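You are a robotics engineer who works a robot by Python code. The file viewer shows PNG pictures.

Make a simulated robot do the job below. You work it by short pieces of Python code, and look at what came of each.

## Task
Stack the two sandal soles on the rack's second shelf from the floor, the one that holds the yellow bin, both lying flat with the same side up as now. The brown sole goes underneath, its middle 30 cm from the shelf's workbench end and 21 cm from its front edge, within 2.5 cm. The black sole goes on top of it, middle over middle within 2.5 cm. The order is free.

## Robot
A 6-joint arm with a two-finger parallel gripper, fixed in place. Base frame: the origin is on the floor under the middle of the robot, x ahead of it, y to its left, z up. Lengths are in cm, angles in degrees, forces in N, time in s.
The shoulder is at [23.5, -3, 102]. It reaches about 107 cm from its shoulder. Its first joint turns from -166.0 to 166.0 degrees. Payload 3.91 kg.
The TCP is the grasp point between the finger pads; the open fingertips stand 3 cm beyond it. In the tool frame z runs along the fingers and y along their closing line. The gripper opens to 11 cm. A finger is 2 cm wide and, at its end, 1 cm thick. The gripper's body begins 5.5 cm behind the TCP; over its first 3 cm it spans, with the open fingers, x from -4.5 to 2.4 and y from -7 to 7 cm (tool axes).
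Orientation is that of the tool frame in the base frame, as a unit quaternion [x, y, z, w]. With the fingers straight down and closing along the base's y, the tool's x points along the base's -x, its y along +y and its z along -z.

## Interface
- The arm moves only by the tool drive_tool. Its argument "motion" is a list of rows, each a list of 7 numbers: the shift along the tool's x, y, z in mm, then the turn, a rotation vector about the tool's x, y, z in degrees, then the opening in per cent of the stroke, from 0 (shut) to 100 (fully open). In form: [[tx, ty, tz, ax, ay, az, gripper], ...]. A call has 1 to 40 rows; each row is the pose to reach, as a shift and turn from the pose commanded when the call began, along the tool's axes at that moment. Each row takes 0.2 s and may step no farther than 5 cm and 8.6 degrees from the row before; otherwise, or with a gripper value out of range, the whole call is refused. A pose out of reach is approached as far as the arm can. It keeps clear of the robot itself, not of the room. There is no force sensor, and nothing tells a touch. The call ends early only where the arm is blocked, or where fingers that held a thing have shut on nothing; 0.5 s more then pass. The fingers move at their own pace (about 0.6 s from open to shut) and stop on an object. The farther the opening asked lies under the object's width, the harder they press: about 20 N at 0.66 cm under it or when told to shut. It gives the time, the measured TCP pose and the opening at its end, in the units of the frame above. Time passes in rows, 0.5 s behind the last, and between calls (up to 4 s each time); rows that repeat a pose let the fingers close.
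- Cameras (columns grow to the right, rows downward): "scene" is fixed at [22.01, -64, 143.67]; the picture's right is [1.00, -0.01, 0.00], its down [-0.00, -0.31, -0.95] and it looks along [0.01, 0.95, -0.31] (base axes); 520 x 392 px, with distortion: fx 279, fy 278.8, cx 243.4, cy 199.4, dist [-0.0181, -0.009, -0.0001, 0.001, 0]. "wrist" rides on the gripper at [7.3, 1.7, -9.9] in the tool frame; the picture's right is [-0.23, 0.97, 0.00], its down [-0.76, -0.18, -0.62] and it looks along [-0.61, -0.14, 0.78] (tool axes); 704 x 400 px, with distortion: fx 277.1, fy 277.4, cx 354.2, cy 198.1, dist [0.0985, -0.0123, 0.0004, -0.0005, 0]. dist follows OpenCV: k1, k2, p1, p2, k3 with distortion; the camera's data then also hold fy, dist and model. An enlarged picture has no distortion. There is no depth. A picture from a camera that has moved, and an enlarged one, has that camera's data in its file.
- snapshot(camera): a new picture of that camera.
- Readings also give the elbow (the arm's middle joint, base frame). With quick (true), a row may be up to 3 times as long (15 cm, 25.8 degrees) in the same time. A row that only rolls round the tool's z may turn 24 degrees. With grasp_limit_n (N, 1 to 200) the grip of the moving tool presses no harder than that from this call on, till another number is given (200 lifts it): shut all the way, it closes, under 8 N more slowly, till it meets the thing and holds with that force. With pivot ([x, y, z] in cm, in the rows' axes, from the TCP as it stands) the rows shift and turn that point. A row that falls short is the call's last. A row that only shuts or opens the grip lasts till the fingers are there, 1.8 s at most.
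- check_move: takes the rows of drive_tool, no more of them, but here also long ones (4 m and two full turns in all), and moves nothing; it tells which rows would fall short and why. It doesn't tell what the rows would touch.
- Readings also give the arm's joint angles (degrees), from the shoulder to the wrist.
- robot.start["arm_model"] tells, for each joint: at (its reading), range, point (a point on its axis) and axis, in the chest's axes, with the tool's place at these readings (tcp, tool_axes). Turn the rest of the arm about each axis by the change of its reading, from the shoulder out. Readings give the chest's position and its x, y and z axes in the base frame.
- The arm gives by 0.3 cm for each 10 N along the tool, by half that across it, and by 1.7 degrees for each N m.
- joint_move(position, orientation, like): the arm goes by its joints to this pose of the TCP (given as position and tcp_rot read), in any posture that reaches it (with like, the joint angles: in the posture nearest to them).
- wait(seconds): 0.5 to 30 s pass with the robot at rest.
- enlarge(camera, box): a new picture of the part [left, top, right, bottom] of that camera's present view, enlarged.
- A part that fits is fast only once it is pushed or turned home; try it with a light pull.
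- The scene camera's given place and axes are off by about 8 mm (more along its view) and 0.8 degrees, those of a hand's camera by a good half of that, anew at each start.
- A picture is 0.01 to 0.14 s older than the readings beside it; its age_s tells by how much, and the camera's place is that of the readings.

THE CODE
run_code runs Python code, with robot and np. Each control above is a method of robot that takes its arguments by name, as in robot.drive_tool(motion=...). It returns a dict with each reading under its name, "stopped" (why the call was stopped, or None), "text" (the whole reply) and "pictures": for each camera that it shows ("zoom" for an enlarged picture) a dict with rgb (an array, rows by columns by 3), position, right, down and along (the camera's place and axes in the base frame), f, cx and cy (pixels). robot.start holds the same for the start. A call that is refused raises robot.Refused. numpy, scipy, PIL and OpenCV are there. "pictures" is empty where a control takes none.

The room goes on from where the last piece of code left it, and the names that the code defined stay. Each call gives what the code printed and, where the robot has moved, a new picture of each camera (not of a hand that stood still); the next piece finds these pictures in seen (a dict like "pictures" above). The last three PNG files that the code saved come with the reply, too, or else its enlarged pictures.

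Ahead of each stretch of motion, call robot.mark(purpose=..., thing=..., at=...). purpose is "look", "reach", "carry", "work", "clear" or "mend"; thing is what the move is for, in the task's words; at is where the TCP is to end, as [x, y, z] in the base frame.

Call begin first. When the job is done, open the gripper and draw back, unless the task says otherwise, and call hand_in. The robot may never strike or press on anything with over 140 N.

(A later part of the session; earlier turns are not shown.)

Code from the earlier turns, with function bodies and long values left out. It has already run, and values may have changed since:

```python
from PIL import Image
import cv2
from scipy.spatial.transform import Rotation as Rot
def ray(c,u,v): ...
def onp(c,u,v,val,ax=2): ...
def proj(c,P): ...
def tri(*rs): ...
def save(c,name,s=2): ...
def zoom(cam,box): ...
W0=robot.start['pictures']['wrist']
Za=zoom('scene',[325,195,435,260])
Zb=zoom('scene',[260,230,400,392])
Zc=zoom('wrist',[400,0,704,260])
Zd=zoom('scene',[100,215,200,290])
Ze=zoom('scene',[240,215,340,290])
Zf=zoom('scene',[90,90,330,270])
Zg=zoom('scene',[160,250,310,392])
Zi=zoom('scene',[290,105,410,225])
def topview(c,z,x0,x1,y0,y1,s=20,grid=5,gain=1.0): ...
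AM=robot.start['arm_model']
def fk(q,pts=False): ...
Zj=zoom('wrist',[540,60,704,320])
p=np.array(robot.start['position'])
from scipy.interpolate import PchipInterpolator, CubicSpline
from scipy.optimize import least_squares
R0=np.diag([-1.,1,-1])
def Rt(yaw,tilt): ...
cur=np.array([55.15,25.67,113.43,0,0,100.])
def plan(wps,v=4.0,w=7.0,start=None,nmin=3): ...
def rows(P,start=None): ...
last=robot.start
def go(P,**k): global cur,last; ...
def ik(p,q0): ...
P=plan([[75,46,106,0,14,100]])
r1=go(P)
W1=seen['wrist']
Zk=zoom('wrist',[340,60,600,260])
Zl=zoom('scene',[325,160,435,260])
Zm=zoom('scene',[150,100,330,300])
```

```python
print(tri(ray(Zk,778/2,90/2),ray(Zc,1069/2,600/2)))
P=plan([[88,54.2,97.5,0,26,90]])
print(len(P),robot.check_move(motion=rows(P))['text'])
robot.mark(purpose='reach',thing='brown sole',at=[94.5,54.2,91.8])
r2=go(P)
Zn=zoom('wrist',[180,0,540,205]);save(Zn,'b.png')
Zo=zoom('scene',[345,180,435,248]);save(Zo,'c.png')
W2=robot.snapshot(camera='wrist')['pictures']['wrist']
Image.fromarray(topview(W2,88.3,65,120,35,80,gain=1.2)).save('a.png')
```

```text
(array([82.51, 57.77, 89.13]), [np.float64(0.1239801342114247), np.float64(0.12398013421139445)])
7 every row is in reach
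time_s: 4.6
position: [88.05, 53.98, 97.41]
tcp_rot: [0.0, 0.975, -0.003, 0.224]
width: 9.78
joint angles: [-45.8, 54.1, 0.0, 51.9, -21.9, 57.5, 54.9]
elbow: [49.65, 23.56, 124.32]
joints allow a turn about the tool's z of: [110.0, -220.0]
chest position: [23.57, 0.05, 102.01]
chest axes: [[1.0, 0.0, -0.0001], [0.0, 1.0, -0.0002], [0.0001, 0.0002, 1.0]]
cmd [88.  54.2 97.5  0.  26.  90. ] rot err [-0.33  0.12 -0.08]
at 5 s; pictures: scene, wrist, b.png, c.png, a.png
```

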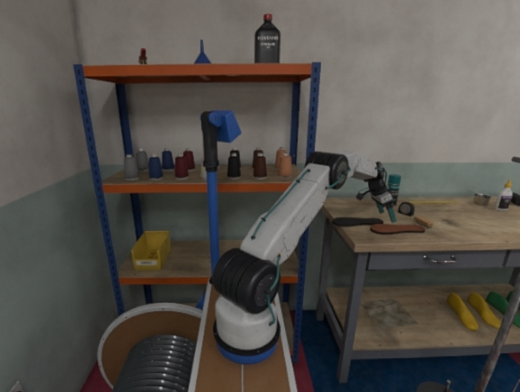

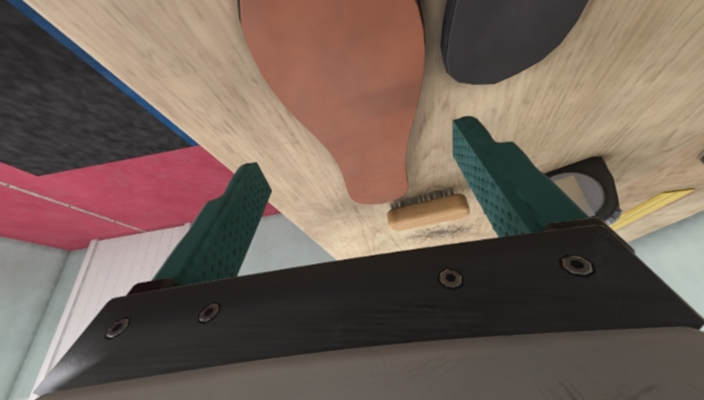

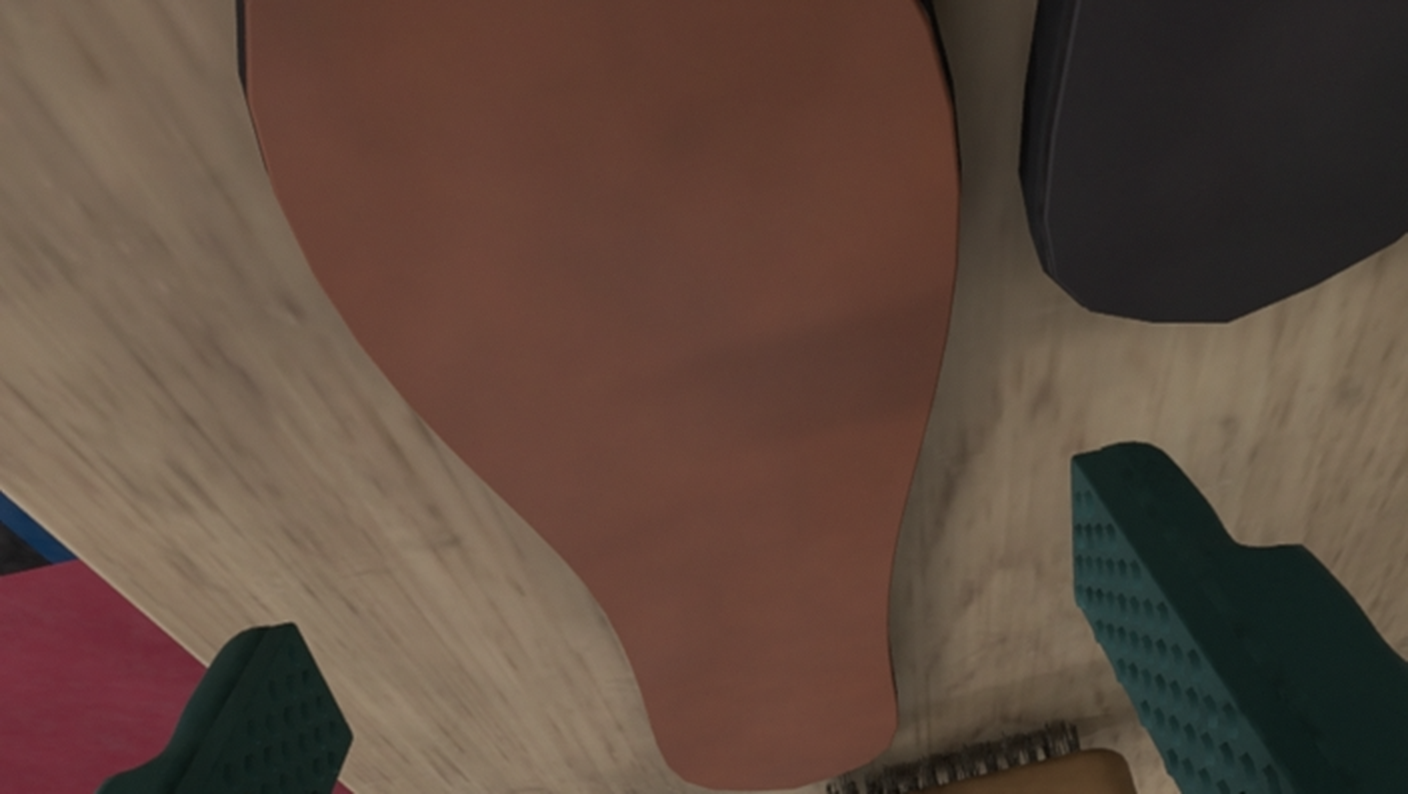

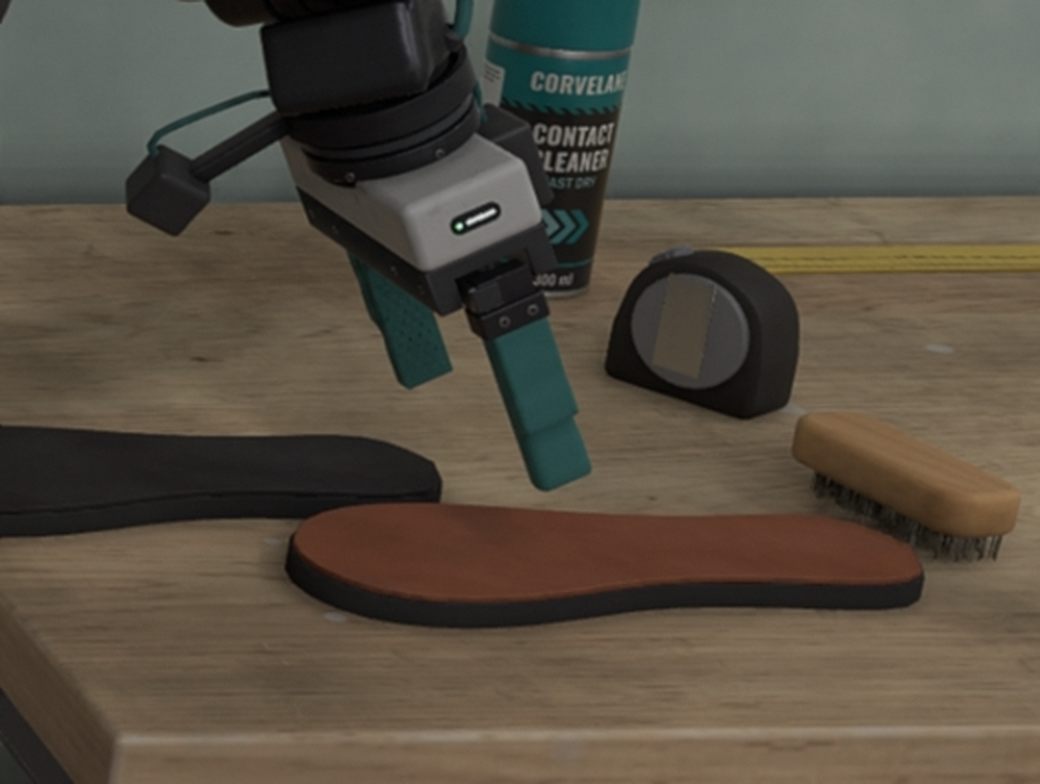

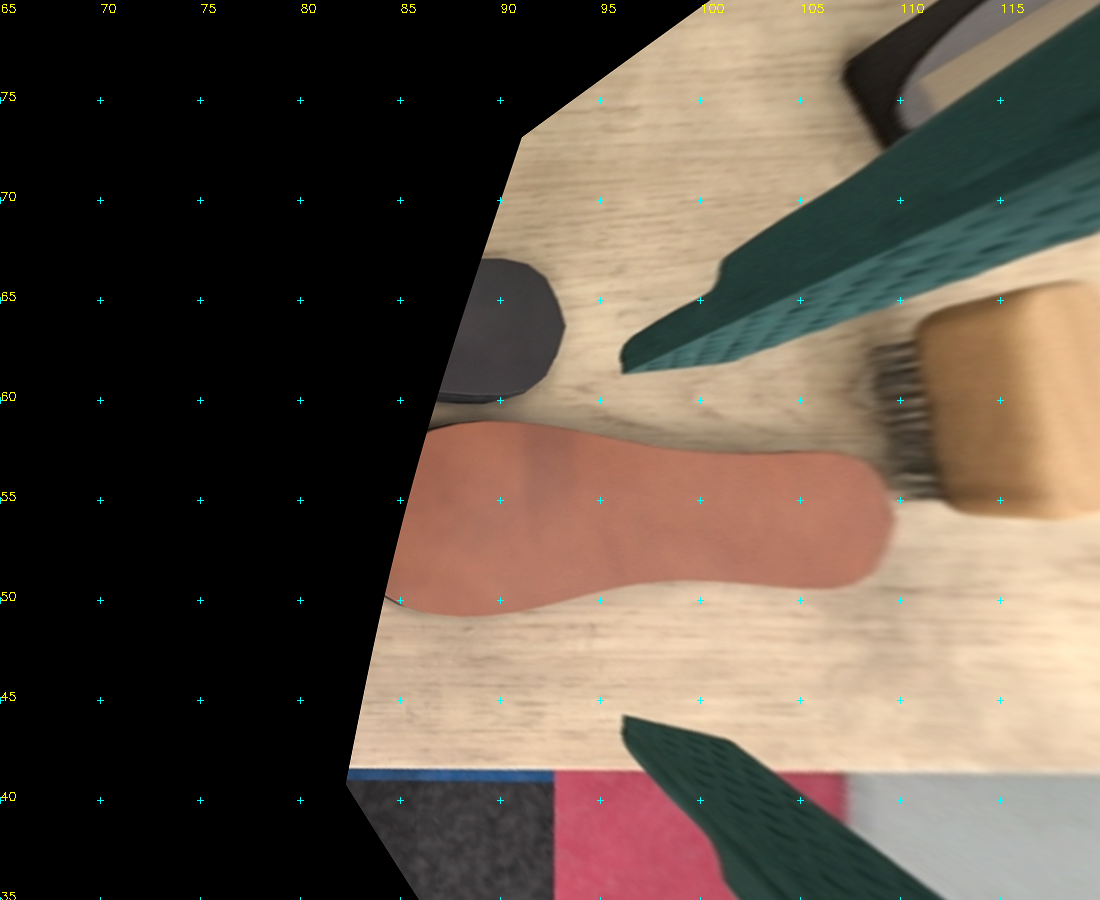

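```python
def match(cA,cB,z,x0,x1,y0,y1,s=10,half=2.0,srch=1.5,step=2.0,ok=None,thr=0.75,off=(0,0),blur=1.0):
    A=topview(cA,z,x0,x1,y0,y1,s,0);B=topview(cB,z,x0+off[0],x1+off[0],y0+off[1],y1+off[1],s,0)
    def hp(I):
        g=cv2.cvtColor(I,cv2.COLOR_RGB2GRAY).astype(np.float32);return cv2.GaussianBlur(g,(0,0),blur)-cv2.GaussianBlur(g,(0,0),6)
    a=hp(A);b=hp(B);h=int(half*s);r=int(srch*s);out=[]
    for v in range(h+r,min(a.shape[0],b.shape[0])-h-r,int(step*s)):
        for u in range(h+r,min(a.shape[1],b.shape[1])-h-r,int(step*s)):
            e=h+8
            if ok is not None and not(ok(A[max(v-e,0):v+e,max(u-e,0):u+e]) and ok(B[max(v-e,0):v+e,max(u-e,0):u+e])):continue
            m=cv2.matchTemplate(b[v-h-r:v+h+r,u-h-r:u+h+r],a[v-h:v+h,u-h:u+h],cv2.TM_CCOEFF_NORMED)
            _,mx,_,(i,j)=cv2.minMaxLoc(m)
            if mx<thr or i in(0,2*r) or j in (0,2*r):continue
            di=.5*(m[j,i-1]-m[j,i+1])/(m[j,i-1]-2*mx+m[j,i+1]);dj=.5*(m[j-1,i]-m[j+1,i])/(m[j-1,i]-2*mx+m[j+1,i])
            pa=np.array([x0+u/s,y1-v/s,z]);pb=pa+[(i+di-r)/s+off[0],-(j+dj-r)/s+off[1],0]
            out.append((pa,pb,mx))
    return out
def wood(I):
    I=I.astype(float);return ((I[...,0]>70)&(I[...,1]>0.72*I[...,0])&(I[...,0]>I[...,1])&(I[...,2]<0.92*I[...,0])).mean()>0.99
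Zp=zoom('wrist',[60,0,360,200]);Zq=zoom('wrist',[420,0,704,200])
for nm,a,b in (('k-p',Zk,Zp),('k-q',Zk,Zq),('1-2',W1,W2),('c-1',Zc,W1),('c-k',Zc,Zk)):
    M=match(a,b,88,70,115,40,80,half=1.5,thr=.7,ok=wood)
    print(nm,len(M))
    for pa,pb,m in M[::max(1,len(M)//12)]: print('  ',pa[:2],(pb-pa)[:2],round(m,2),tri((a['position'],(pa-a['position'])/np.linalg.norm(pa-a['position'])),(b['position'],(pb-b['position'])/np.linalg.norm(pb-b['position'])))[0])
save(Zl,'a.png')
```

```text
k-p 10
   [93. 47.] [-0.2  -0.14] 0.96 [92.57 47.01 88.31]
   [95. 47.] [-0.25 -0.16] 0.97 [94.48 47.01 88.34]
   [97. 47.] [-0.27 -0.17] 0.97 [96.42 47.   88.35]
   [99. 47.] [-0.24 -0.19] 0.98 [98.39 47.   88.36]
   [101.  47.] [-0.27 -0.2 ] 0.99 [100.33  46.99  88.37]
   [103.  47.] [-0.27 -0.21] 0.98 [102.28  46.99  88.38]
   [87. 45.] [-0.14 -0.08] 0.97 [86.78 45.03 88.2 ]
   [89. 45.] [-0.19 -0.1 ] 0.98 [88.7  45.04 88.24]
   [91. 45.] [-0.2 -0.1] 0.99 [90.66 45.04 88.25]
   [93. 45.] [-0.21 -0.11] 0.98 [92.62 45.03 88.26]
k-q 8
   [99. 77.] [-0.13 -0.31] 0.97 [100.69  78.45  86.73]
   [101.  77.] [-0.11 -0.31] 0.98 [102.72  78.35  86.81]
   [97. 75.] [-0.12 -0.32] 0.96 [99.06 76.77 86.34]
   [99. 75.] [-0.12 -0.31] 0.97 [101.15  76.69  86.4 ]
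   [95. 73.] [-0.13 -0.33] 0.94 [97.44 75.09 85.86]
   [97. 73.] [-0.1  -0.32] 0.97 [99.99 75.34 85.62]
   [93. 71.] [-0.09 -0.32] 0.95 [95.68 73.26 85.45]
   [95. 71.] [-0.13 -0.32] 0.93 [99.23 74.32 84.33]
1-2 24
   [101.  77.] [-0.08 -0.29] 0.9 [102.63  78.27  86.88]
   [97. 73.] [-0.09 -0.31] 0.98 [99.82 75.21 85.76]
   [111.  49.] [-0.28 -0.22] 0.96 [110.22  48.94  88.33]
   [95. 47.] [-0.19 -0.14] 0.97 [94.56 47.01 88.3 ]
   [99. 47.] [-0.2  -0.16] 0.96 [98.48 47.   88.31]
   [103.  47.] [-0.26 -0.19] 0.96 [102.33  46.99  88.35]
   [107.  47.] [-0.29 -0.21] 0.98 [106.24  46.98  88.35]
   [111.  47.] [-0.27 -0.22] 0.94 [110.2   46.97  88.34]
   [89. 45.] [-0.18 -0.08] 0.97 [88.73 45.04 88.21]
   [93. 45.] [-0.18 -0.09] 0.98 [92.68 45.03 88.22]
   [105.  45.] [-0.27 -0.16] 0.94 [104.39  45.01  88.29]
   [109.  45.] [-0.32 -0.21] 0.95 [108.21  45.01  88.34]
c-1 15
   [99. 77.] [-0.71 -0.7 ] 0.98 [95.63 73.87 90.2 ]
   [101.  77.] [-0.76 -0.73] 0.92 [97.64 74.02 90.06]
   [93. 75.] [-0.66 -0.66] 0.89 [90.09 72.04 90.2 ]
   [95. 75.] [-0.69 -0.66] 0.94 [92.   72.11 90.14]
   [97. 75.] [-0.69 -0.69] 0.98 [93.91 72.14 90.1 ]
   [99. 75.] [-0.71 -0.7 ] 0.98 [95.92 72.28 89.98]
   [89. 73.] [-0.57 -0.61] 0.94 [86.74 70.55 89.9 ]
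   [91. 73.] [-0.59 -0.62] 0.96 [88.57 70.51 89.93]
   [93. 73.] [-0.62 -0.63] 0.96 [90.43 70.51 89.92]
   [95. 73.] [-0.64 -0.63] 0.93 [92.36 70.57 89.87]
   [85. 71.] [-0.56 -0.58] 0.97 [83.17 68.9  89.71]
   [87. 71.] [-0.57 -0.59] 0.98 [85.   68.84 89.76]
   [89. 71.] [-0.59 -0.6 ] 0.96 [86.85 68.81 89.78]
   [91. 71.] [-0.62 -0.61] 0.94 [88.7  68.79 89.79]
   [93. 71.] [-0.64 -0.61] 0.92 [90.62 68.83 89.75]
c-k 12
   [99. 77.] [-0.67 -0.67] 0.95 [95.8  74.03 90.08]
   [101.  77.] [-0.67 -0.68] 0.9 [97.84 74.18 89.96]
   [95. 75.] [-0.61 -0.61] 0.96 [92.26 72.34 89.96]
   [97. 75.] [-0.62 -0.64] 0.93 [94.13 72.33 89.96]
   [99. 75.] [-0.69 -0.65] 0.92 [96.12 72.46 89.84]
   [91. 73.] [-0.57 -0.59] 0.97 [88.66 70.61 89.85]
   [93. 73.] [-0.61 -0.59] 0.98 [90.54 70.62 89.84]
   [95. 73.] [-0.62 -0.6 ] 0.97 [92.48 70.69 89.78]
   [87. 71.] [-0.47 -0.56] 0.85 [85.2  69.02 89.6 ]
   [89. 71.] [-0.57 -0.57] 0.94 [86.94 68.9  89.71]
   [91. 71.] [-0.62 -0.58] 0.93 [88.77 68.87 89.73]
   [93. 71.] [-0.64 -0.58] 0.93 [90.71 68.92 89.68]
at 5 s; pictures: a.png
```

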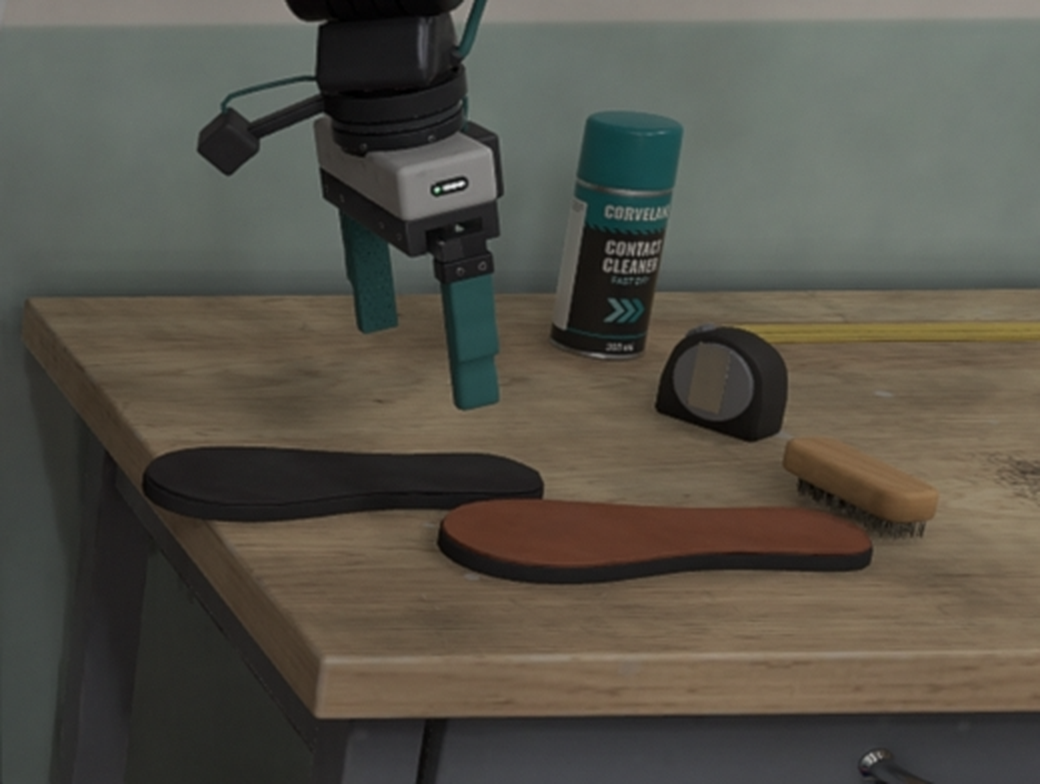

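```python
poses={0:robot.start,1:r1,2:r2}
def camR(c): return np.stack([c['right'],c['down'],c['along']],1)
def d3(c,p): d=np.array(p)-c['position'];return d/np.linalg.norm(d)
PM=[]  # plane matches
def addm(cA,iA,cB,iB,pl,z,box,sig=.0015,**k):
    M=match(cA,cB,z,*box,**k)
    if M: PM.append((cA,iA,np.array([d3(cA,m[0]) for m in M]),cB,iB,np.array([d3(cB,m[1]) for m in M]),pl,sig))
    print(iA,iB,pl,len(M))
bx=(68,125,38,90)
for a,i,b,j in ((Zk,1,Zp,2),(Zk,1,Zq,2),(W1,1,W2,2),(Zc,0,W1,1),(Zc,0,Zk,1),(Zc,0,Zq,2)):
    addm(a,i,b,j,'bench',88,bx,half=1.2,step=1.7,thr=.85,ok=wood)
for a,i in ((W1,1),(Zc,0),(Zp,2),(Zq,2)):
    addm(a,i,Za,'s','bench',88,bx,half=1.8,step=2,thr=.7,ok=wood,off=(2.2,2.4),blur=2)
def flo(I):
    I=I.astype(float);return (((I[...,2]>1.3*I[...,0])&(I[...,2]>1.2*I[...,1]))|((I[...,0]>1.6*I[...,1])&(I[...,2]>I[...,1]))).mean()>0.45 and ((I[...,1]>1.25*I[...,0])&(I[...,1]>I[...,2])).mean()<0.002 and (I.sum(2)==0).mean()==0
addm(W1,1,W2,2,'floor',0,(100,300,-120,60),half=10,step=12,srch=6,s=1.5,thr=.8,ok=flo)
addm(W0,0,W1,1,'floor',0,(60,220,-60,60),half=7,step=8,srch=5,s=2,thr=.75,ok=flo)
FT=[(Zn,2,2,(1072,458),(1,1,0)),(Zn,2,2,(1077,603),(-1,1,0)),(Zn,2,2,(294,623),(1,-1,0)),(Zn,2,2,(353,738),(-1,-1,0)),
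    (Zk,1,1,(708,226),(1,1,0)),(Zk,1,1,(708,368),(-1,1,0)),
    (Za,'s',0,(44,150),(1,1,0)),(Za,'s',0,(95,149),(-1,1,0)),(Zl,'s',1,(362,333),(1,1,0)),(Zl,'s',1,(397,327),(-1,1,0)),(Zo,'s',2,(409,388),(1,1,0)),(Zo,'s',2,(452,370),(-1,1,0)),
    (Za,'s',0,(181,265),(0,-1,.9)),(Zl,'s',1,(479,406),(0,-1,.9)),(Zo,'s',2,(567,482),(0,-1,.9))]
def r2x(c,uv): return ray(c,uv[0]/2-.25,uv[1]/2-.25)[1]
PM.append((Zb,'s',np.array([r2x(Zb,(560,732)),r2x(Zb,(452,431))]),Zc,0,np.array([r2x(Zc,(523,134)),r2x(Zc,(924,30))]),'floor',.003))
planes={'bench':88.}
def corr(x,c,i):
    o=np.array(c['position'],float)
    if i=='s': return o+x[9:12],Rot.from_rotvec(x[6:9],degrees=True).as_matrix()
    C=camR(c);Q=Rot.from_rotvec(C@x[0:3],degrees=True).as_matrix();o=o+C@x[3:6]
    if i not in poses: return o,Q
    k=20+6*list(poses).index(i);p=np.array(poses[i]['position']);Qp=Rot.from_rotvec(x[k:k+3],degrees=True).as_matrix()
    return p+x[k+3:k+6]+Qp@(o-p),Qp@Q
def toolp(x,i):
    k=20+6*list(poses).index(i)
    return np.array(poses[i]['position'])+x[k+3:k+6],Rot.from_rotvec(x[k:k+3],degrees=True).as_matrix()@Rot.from_quat(poses[i]['tcp_rot']).as_matrix()
def pz(x,pl): return 0 if pl=='floor' else planes[pl]+x[14+list(planes).index(pl)]
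def res(x,show=False):
    r=[x[0:3]/.35,x[3:6]/.35,x[6:9]/.6,x[9:12]/np.array([.6,1,.6]),x[12:14]/.05,x[14:20]/10]
    for n in range(len(poses)): r+=[x[20+6*n:23+6*n]/.15,x[23+6*n:26+6*n]/.08]
    for cA,iA,dA,cB,iB,dB,pl,sig in PM:
        oa,Qa=corr(x,cA,iA);ob,Qb=corr(x,cB,iB);a=dA@Qa.T;b=dB@Qb.T;z=pz(x,pl)
        Pa=oa+a*((z-oa[2])/a[:,2:]);Pb=ob+b*((z-ob[2])/b[:,2:])
        e=(Pa-Pb)[:,:2]/np.maximum(np.linalg.norm(Pa-oa,axis=1)/-a[:,2],np.linalg.norm(Pb-ob,axis=1)/-b[:,2])[:,None]/sig
        if show: print(iA,iB,pl,len(e),np.median(np.abs(e),0))
        e=e.ravel();r.append(np.sign(e)*np.sqrt(np.log1p(e*e)))
    for c,i,j,uv,(sx,sy,ex) in FT:
        o,Q=corr(x,c,i);p,R=toolp(x,j);P=p+R@[sx*(1+x[13]),sy*(poses[j]['width']/2+ex),3+x[12]]
        e=np.cross(P-o,Q@r2x(c,uv))/(.1 if i=='s' else .05);r.append(e)
        if show: print('tip',i,j,np.linalg.norm(e).round(1),end='; ')
    return np.concatenate(r)
def solve():
    global X
    s=least_squares(res,np.zeros(20+6*len(poses)));X=s.x;res(X,True)
    sd=np.sqrt(np.diag(np.linalg.inv(s.jac.T@s.jac)))
    print('\n',X[:20],'\n',sd[:20],'\n',X[20:].reshape(-1,6),{p:pz(X,p) for p in planes})
def fix(c,i):
    o,Q=corr(X,c,i);d=dict(c);d['position']=o
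    for k in('right','down','along'): d[k]=Q@c[k]
    return d
solve()
```

```text
1 2 bench 22
1 2 bench 25
1 2 bench 69
0 1 bench 21
0 1 bench 18
0 2 bench 11
1 s bench 41
0 s bench 10
2 s bench 9
2 s bench 0
1 2 floor 0
0 1 floor 35
1 2 bench 22 [0.12 0.13]
1 2 bench 25 [0.1  0.15]
1 2 bench 69 [0.15 0.12]
0 1 bench 21 [0.09 0.07]
0 1 bench 18 [0.08 0.14]
0 2 bench 11 [0.06 0.04]
1 s bench 41 [0.04 0.08]
0 s bench 10 [0.1  0.17]
2 s bench 9 [0.07 0.05]
0 1 floor 35 [0.09 0.13]
s 0 floor 2 [1.1  0.46]
tip 2 2 1.3; tip 2 2 2.1; tip 2 2 0.6; tip 2 2 1.0; tip 1 1 1.6; tip 1 1 2.1; tip s 0 0.2; tip s 0 0.3; tip s 1 1.5; tip s 1 1.4; tip s 2 1.4; tip s 2 0.7; tip s 0 0.9; tip s 1 0.7; tip s 2 1.5; 
 [ 0.22 -0.32  0.06  0.    0.05  0.55 -0.65  0.38  0.02  0.03  0.94  0.01
 -0.01 -0.03 -0.16 -0.    0.   -0.   -0.    0.  ] 
 [ 0.14  0.14  0.13  0.04  0.05  0.07  0.14  0.14  0.15  0.29  0.52  0.3
  0.05  0.02  0.1  10.   10.   10.   10.   10.  ] 
 [[-0.02  0.06 -0.03  0.01  0.01 -0.  ]
 [ 0.06 -0.03 -0.07  0.05 -0.02 -0.04]
 [-0.07  0.03  0.08 -0.06  0.    0.04]] {'bench': np.float64(87.8420615370861)}
at 5 s; pictures: none, as the robot has not moved
```

```python
def pt(c,i,uv,val,ax=2): return onp(fix(c,i),uv[0]/2-.25,uv[1]/2-.25,val,ax)
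def ry(c,i,uv): return ray(fix(c,i),uv[0]/2-.25,uv[1]/2-.25)
zt=89.25
a=topview(fix(Za,'s'),zt,65,112,45,72,gain=1.5);b=topview(fix(Zk,1),zt,65,112,45,72,gain=1.5);c=topview(fix(W2,2),zt,65,112,45,72,gain=1.)
Image.fromarray(np.vstack([a,b,c])).save('a.png')
print('rack foot',pt(Zb,'s',(337,632),0),pt(Zb,'s',(364,632),0),'wall',pt(Zb,'s',(410,379),0))
for y in (60,60.5):
    print('shelf front',pt(Ze,'s',(598,638),y,1),pt(Zd,'s',(200,650),y,1),'upper',pt(Zf,'s',(925,407),y,1),pt(Zf,'s',(925,441),y,1))
    z=pt(Ze,'s',(598,638),y,1)[2]
    print(' right end',pt(Ze,'s',(526,257),z),pt(Ze,'s',(608,480),z),'left',pt(Zd,'s',(185,577),z),pt(Zd,'s',(329,385),z))
print('deck',[pt(Zg,'s',u,82) for u in ((380,158),(752,240),(860,783),(265,783),(585,625))])
print('mast',[pt(Zm,'s',u,22,1) for u in ((410,690),(392,290),(428,290),(525,128),(484,168),(488,44))])
```

```text
rack foot [51.53 60.07  0.  ] [54.87 60.01  0.  ] wall [ 71.01 104.61   0.  ]
shelf front [51.11 60.   59.65] [-40.99  60.    60.07] upper [ 51.02  60.   109.43] [ 51.26  60.   105.64]
 right end [ 54.72 101.28  59.65] [54.57 74.72 59.65] left [-44.77  67.17  59.65] [-44.65  87.2   59.65]
shelf front [51.23 60.5  59.31] [-41.25  60.5   59.73] upper [ 51.14  60.5  109.29] [ 51.38  60.5  105.48]
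 right end [ 54.85 101.95  59.31] [54.7  75.28 59.31] left [-45.05  67.7   59.31] [-44.92  87.81  59.31]
deck [array([ 9.88, 26.21, 82.  ]), array([34.42, 16.87, 82.  ]), array([ 34.37, -18.09,  82.  ]), array([  9.67, -17.64,  82.  ]), array([ 23.15, -10.48,  82.  ])]
mast [array([11.5 , 22.  , 86.01]), array([ 11.67,  22.  , 123.35]), array([ 14.55,  22.  , 123.32]), array([ 22.44,  22.  , 135.93]), array([ 19.24,  22.  , 132.93]), array([ 19.74,  22.  , 142.07])]
at 5 s; pictures: a.png
```

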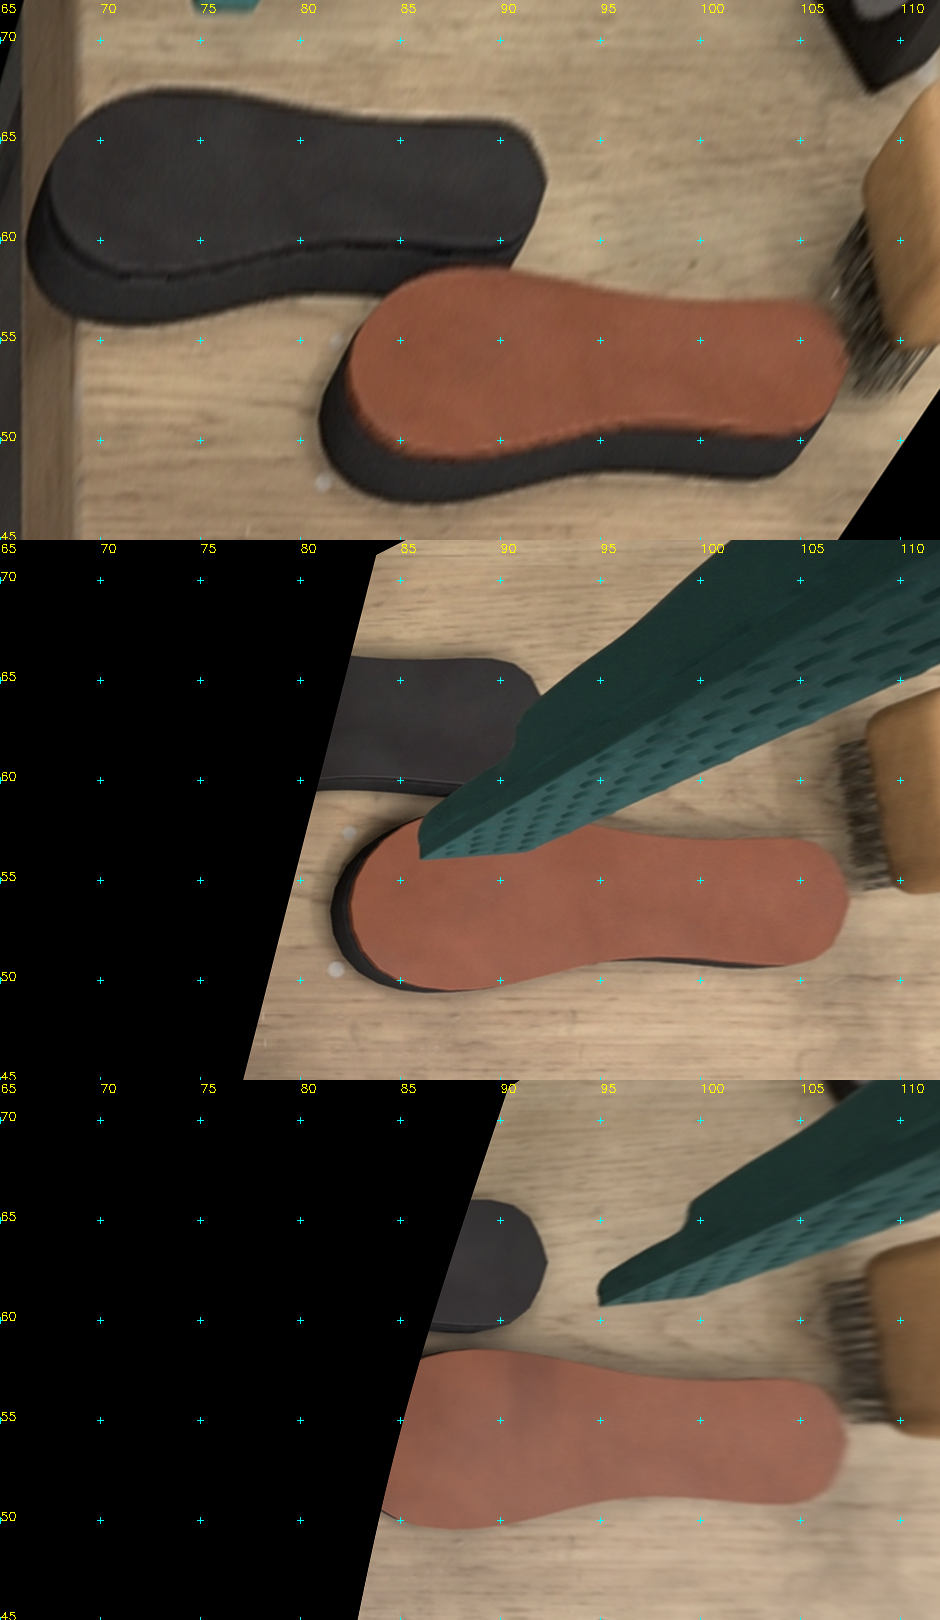

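```python
P=plan([[94.2,54.2,94.2,0,27,84],[95.8,54.2,91.25,0,27,80]],v=2.5)
print(len(P),robot.check_move(motion=rows(P))['text'])
g=P[-1].copy();g[5]=0
P=np.vstack([P,g])
robot.mark(purpose='reach',thing='brown sole',at=[95.8,54.0,91.2])
r3=go(P)
Zr=zoom('scene',[355,180,445,248]);save(Zr,'c.png')
```

```text
7 every row is in reach
time_s: 7.4
position: [95.75, 54.03, 91.22]
tcp_rot: [0.001, 0.972, 0.0, 0.234]
width: 6.62
joint angles: [-42.2, 70.2, 0.0, 29.6, -20.5, 61.1, 49.2]
elbow: [54.67, 25.21, 112.98]
joints allow a turn about the tool's z of: [120.0, -220.0]
chest position: [23.58, 0.05, 102.01]
chest axes: [[1.0, 0.0, -0.0001], [0.0, 1.0, -0.0001], [0.0001, 0.0001, 1.0]]
cmd [95.8  54.2  91.25  0.   27.    0.  ] rot err [ 0.03 -0.07 -0.11]
at 7 s; pictures: scene, wrist, c.png
```

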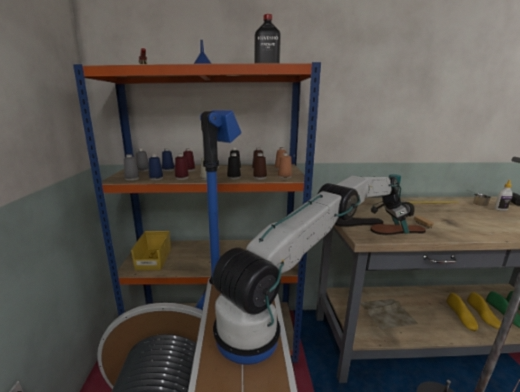

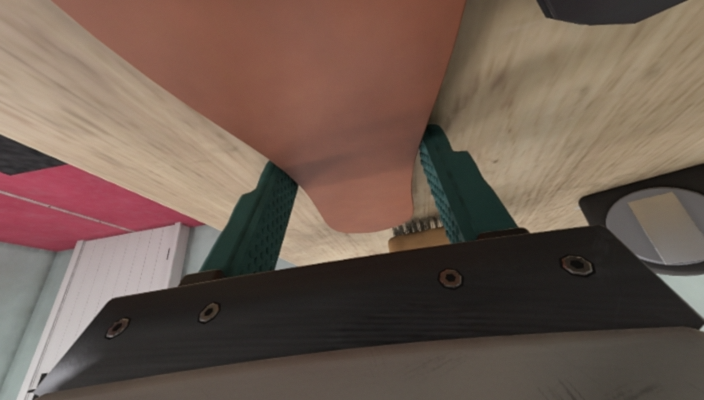

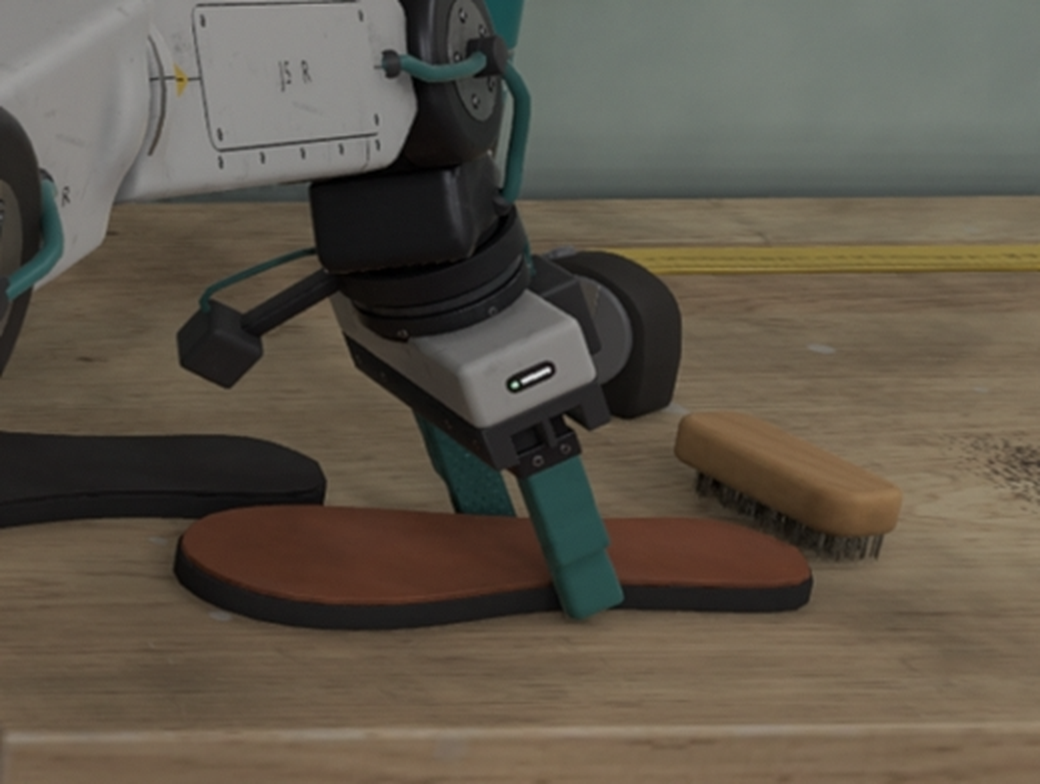

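```python
W3=seen['wrist']
OB={'bench':([69,41,0],[220,102,87.85]),'post':([51,60,0],[55,64,170]),'upper':([-45,60,105],[55,102,125]),'shelf':([-45,60,55],[55,102,59.6]),
    'deck':([9,-30,0],[35,27,83]),'mast':([11,18,82],[15,27,142]),'head':([11,15,132],[23,33,143])}
def body(q,held):
    p,R,J=fk(q,True);S=[]
    for t in np.linspace(.3,1,8): S.append((*(J[1]+t*(J[3]-J[1])),7.5,'upper'))
    S.append((*J[3],9,'elbow'))
    a=J[5]+(J[4]-J[5])*1.4
    for t in np.linspace(0,1,10): S.append((*(a+t*(J[5]-a)),6.5,'fore'))
    for z in (-17,-13): S.append((*(p+R@[0,0,z]),5,'wrist'))
    for x in(-4.5,2.4):
        for y in(-7,0,7):
            for z in(-5.5,-11): S.append((*(p+R@[x,y,z]),0,'hand'))
    S.append((*(p+R@[8.2,1.9,-11]),2.3,'cam'))
    for y in(-5,5): S.append((*(p+R@[1,y,3]),0,'tip'))
    if held:
        for x in(-13.3,-7,0,6,11.6):
            for y in(-4.5,4.5): S.append((*(p+R@Rt(0,27).T@[x,y,-3.37]),0,'sole'))
    return S
def audit(P,held=True,q=None):
    q=np.array(last['joint angles'] if q is None else q,float)
    for p in P:
        q,e=ik(p,q);S=body(q,held);C=np.array([s[:4] for s in S],float);o=[]
        for k,(lo,hi) in OB.items():
            d=np.linalg.norm(np.maximum(np.maximum(lo-C[:,:3],C[:,:3]-hi),0),axis=1)-C[:,3];i=d.argmin()
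            if d[i]<9:o.append('%s/%s %.1f'%(k,S[i][4],d[i]))
        print(p.round(0),q[[0,1,3,4,5,6]].round(0),'ERR' if e>.01 else '',*o)
P=plan([[94,53.3,95.5,0,26,0],[84,49,98,6,22,0],[62,42,97,30,14,0],[46,45,88,58,12,0],[37,57,76,76,17,0],[32,68,71,84,23,0],[26,79.5,67,90,27,0],[24.6,82.1,63,90,27,0]])
audit(P)
print(robot.check_move(motion=rows(P))['text'])
```

```text
[95. 54. 93.  0. 27.  0.] [-42.  69.  31. -20.  62.  49.]  bench/sole 1.5
[94. 53. 95.  0. 26.  0.] [-42.  63.  37. -20.  61.  49.]  bench/sole 4.0
[91. 52. 97.  1. 25.  0.] [-43.  55.  51. -19.  57.  50.]  bench/sole 5.3
[87. 50. 98.  4. 23.  0.] [-43.  48.  62. -18.  53.  49.]  bench/sole 5.8
[84. 49. 98.  6. 22.  0.] [-44.  43.  71. -17.  50.  47.]  bench/sole 5.8
[80. 47. 98.  9. 20.  0.] [-45.  38.  80. -16.  47.  45.]  bench/sole 5.4
[76. 46. 98. 13. 19.  0.] [-46.  33.  87. -15.  44.  42.]  bench/sole 5.0 head/upper 8.4
[73. 44. 98. 17. 17.  0.] [-46.  29.  94. -13.  42.  38.]  bench/sole 4.6 head/upper 7.0
[69. 43. 98. 21. 16.  0.] [-48.  26. 100. -11.  40.  34.]  bench/sole 4.1 head/upper 6.0
[65. 42. 97. 26. 15.  0.] [-49.  22. 105.  -9.  39.  30.]  bench/sole 3.7 head/upper 5.0
[61. 42. 97. 31. 14.  0.] [-52.  20. 110.  -8.  38.  27.]  bench/sole 3.2 head/elbow 3.5
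[58. 42. 96. 37. 13.  0.] [-54.  18. 114.  -7.  35.  23.]  bench/sole 2.0 head/elbow 2.3
[54. 43. 94. 43. 13.  0.] [-57.  18. 117.  -6.  33.  19.]  bench/sole 4.2 post/sole 7.8 head/elbow 1.4
[51. 43. 92. 49. 12.  0.] [-60.  19. 119.  -5.  30.  16.]  bench/sole 7.9 post/sole 5.8 head/elbow 0.7
[48. 44. 90. 54. 12.  0.] [-64.  21. 121.  -4.  26.  13.]  post/sole 4.7 mast/elbow 8.5 head/elbow 0.1
[45. 45. 87. 60. 12.  0.] [-67.  23. 122.  -4.  23.  10.]  post/sole 5.7 mast/elbow 7.9 head/elbow -0.2
[43. 47. 85. 64. 13.  0.] [-69.  27. 121.  -3.  20.   8.]  post/sole 5.2 deck/sole 8.6 mast/elbow 7.6 head/upper -0.4
[41. 50. 82. 68. 14.  0.] [-72.  31. 119.  -3.  17.   7.]  post/sole 2.8 upper/fore 8.6 mast/upper 7.2 head/elbow -0.5
[40. 52. 80. 71. 15.  0.] [-74.  35. 116.  -3.  14.   6.]  post/sole 3.7 upper/fore 7.3 mast/upper 6.5 head/elbow -0.8
[38. 55. 77. 74. 16.  0.] [-76.  39. 113.  -3.  12.   5.]  post/sole 5.7 upper/fore 6.5 mast/upper 5.8 head/elbow -1.2
[36. 58. 75. 77. 18.  0.] [-78.  43. 109.  -2.  11.   3.]  post/hand 7.3 upper/fore 5.2 mast/upper 5.2 head/elbow -1.8
[35. 61. 74. 80. 19.  0.] [-80.  47. 104.  -1.  10.   1.]  post/hand 8.8 upper/fore 4.0 mast/upper 4.6 head/elbow -1.7
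[33. 65. 72. 82. 21.  0.] [-82.  50.  99.   1.   9.  -1.]  upper/fore 2.7 shelf/sole 8.2 mast/upper 4.1 head/elbow -1.0
[32. 68. 71. 84. 23.  0.] [-83.  54.  94.   2.   9.  -3.]  upper/fore 1.4 shelf/sole 7.2 mast/upper 3.6 head/elbow 0.5
[30. 72. 70. 86. 25.  0.] [-85.  57.  88.   4.  10.  -5.]  upper/fore 0.5 shelf/sole 6.4 mast/upper 3.0 head/elbow 2.4
[28. 75. 69. 88. 26.  0.] [-86.  61.  81.   5.  12.  -7.]  upper/fore -0.6 shelf/sole 5.8 mast/upper 2.5 head/elbow 4.8
[27. 78. 68. 90. 27.  0.] [-88.  66.  74.   4.  14.  -6.]  upper/fore -0.6 shelf/sole 4.8 mast/upper 2.0 head/elbow 7.8
[25. 81. 66. 90. 27.  0.] [-89.  70.  67.   2.  16.  -4.]  upper/fore -0.5 shelf/sole 2.9 mast/upper 1.6
[25. 82. 64. 90. 27.  0.] [-89.  74.  62.   2.  17.  -2.]  upper/fore 0.8 shelf/sole 1.0 mast/upper 1.4
[25. 82. 63. 90. 27.  0.] [-89.  75.  60.   1.  18.  -2.]  upper/fore 1.2 shelf/sole 0.0 mast/upper 1.4
every row is in reach
at 7 s; pictures: scene, wrist
```

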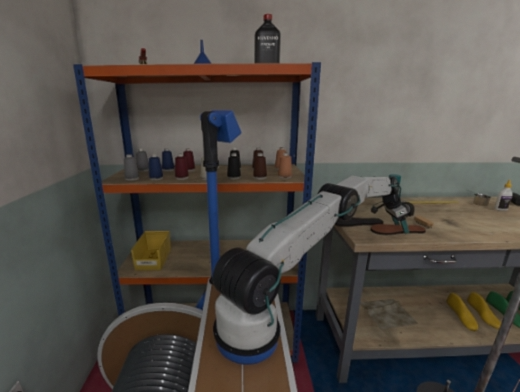

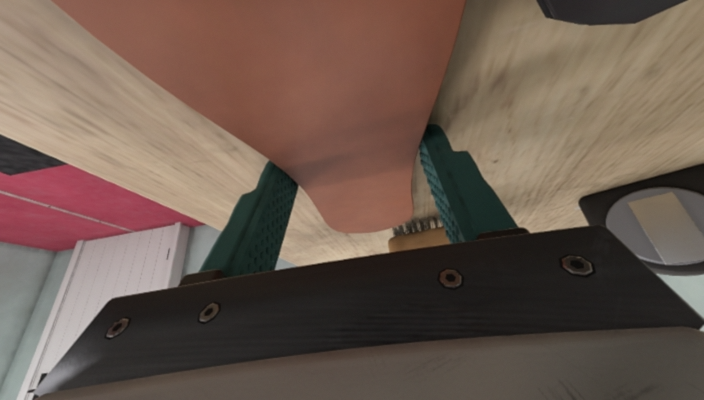

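```python
Zs=zoom('scene',[300,155,420,245])
def overlay(c,q,name,s=2):
    c=fix(c,'s');p,R,J=fk(q,True)
    im=np.array(Image.fromarray(c['rgb']).resize((520*s,392*s),Image.LANCZOS))
    ax=(J[4]-J[5]);ax/=np.linalg.norm(ax);side=np.cross([0,0,1],ax);side/=np.linalg.norm(side);up=np.cross(ax,side)
    def L(a,b,col):
        u=(proj(c,[a,b])+.5)*s;cv2.line(im,tuple(u[0].astype(int)),tuple(u[1].astype(int)),col,1)
    L(J[5],J[5]+42*ax,(255,0,0))
    for d in (0,10,20,30,40):
        o=J[5]+d*ax;cs=[o+5*(a*side+b*up) for a,b in((1,1),(1,-1),(-1,-1),(-1,1))]
        for i in range(4):L(cs[i],cs[(i+1)%4],(255,255,0))
    L(J[1],J[3],(0,255,0));L(J[3]-6*side,J[3]+6*side,(0,255,255));L(J[3],J[3]+[0,0,7],(0,255,255))
    Image.fromarray(im).save(name)
overlay(Zs,last['joint angles'],'a.png');overlay(Zi,robot.start['joint angles'],'b.png')
Zt=zoom('scene',[180,100,260,160]);save(Zt,'c.png')
```

```text
at 7 s; pictures: a.png, b.png, c.png
```

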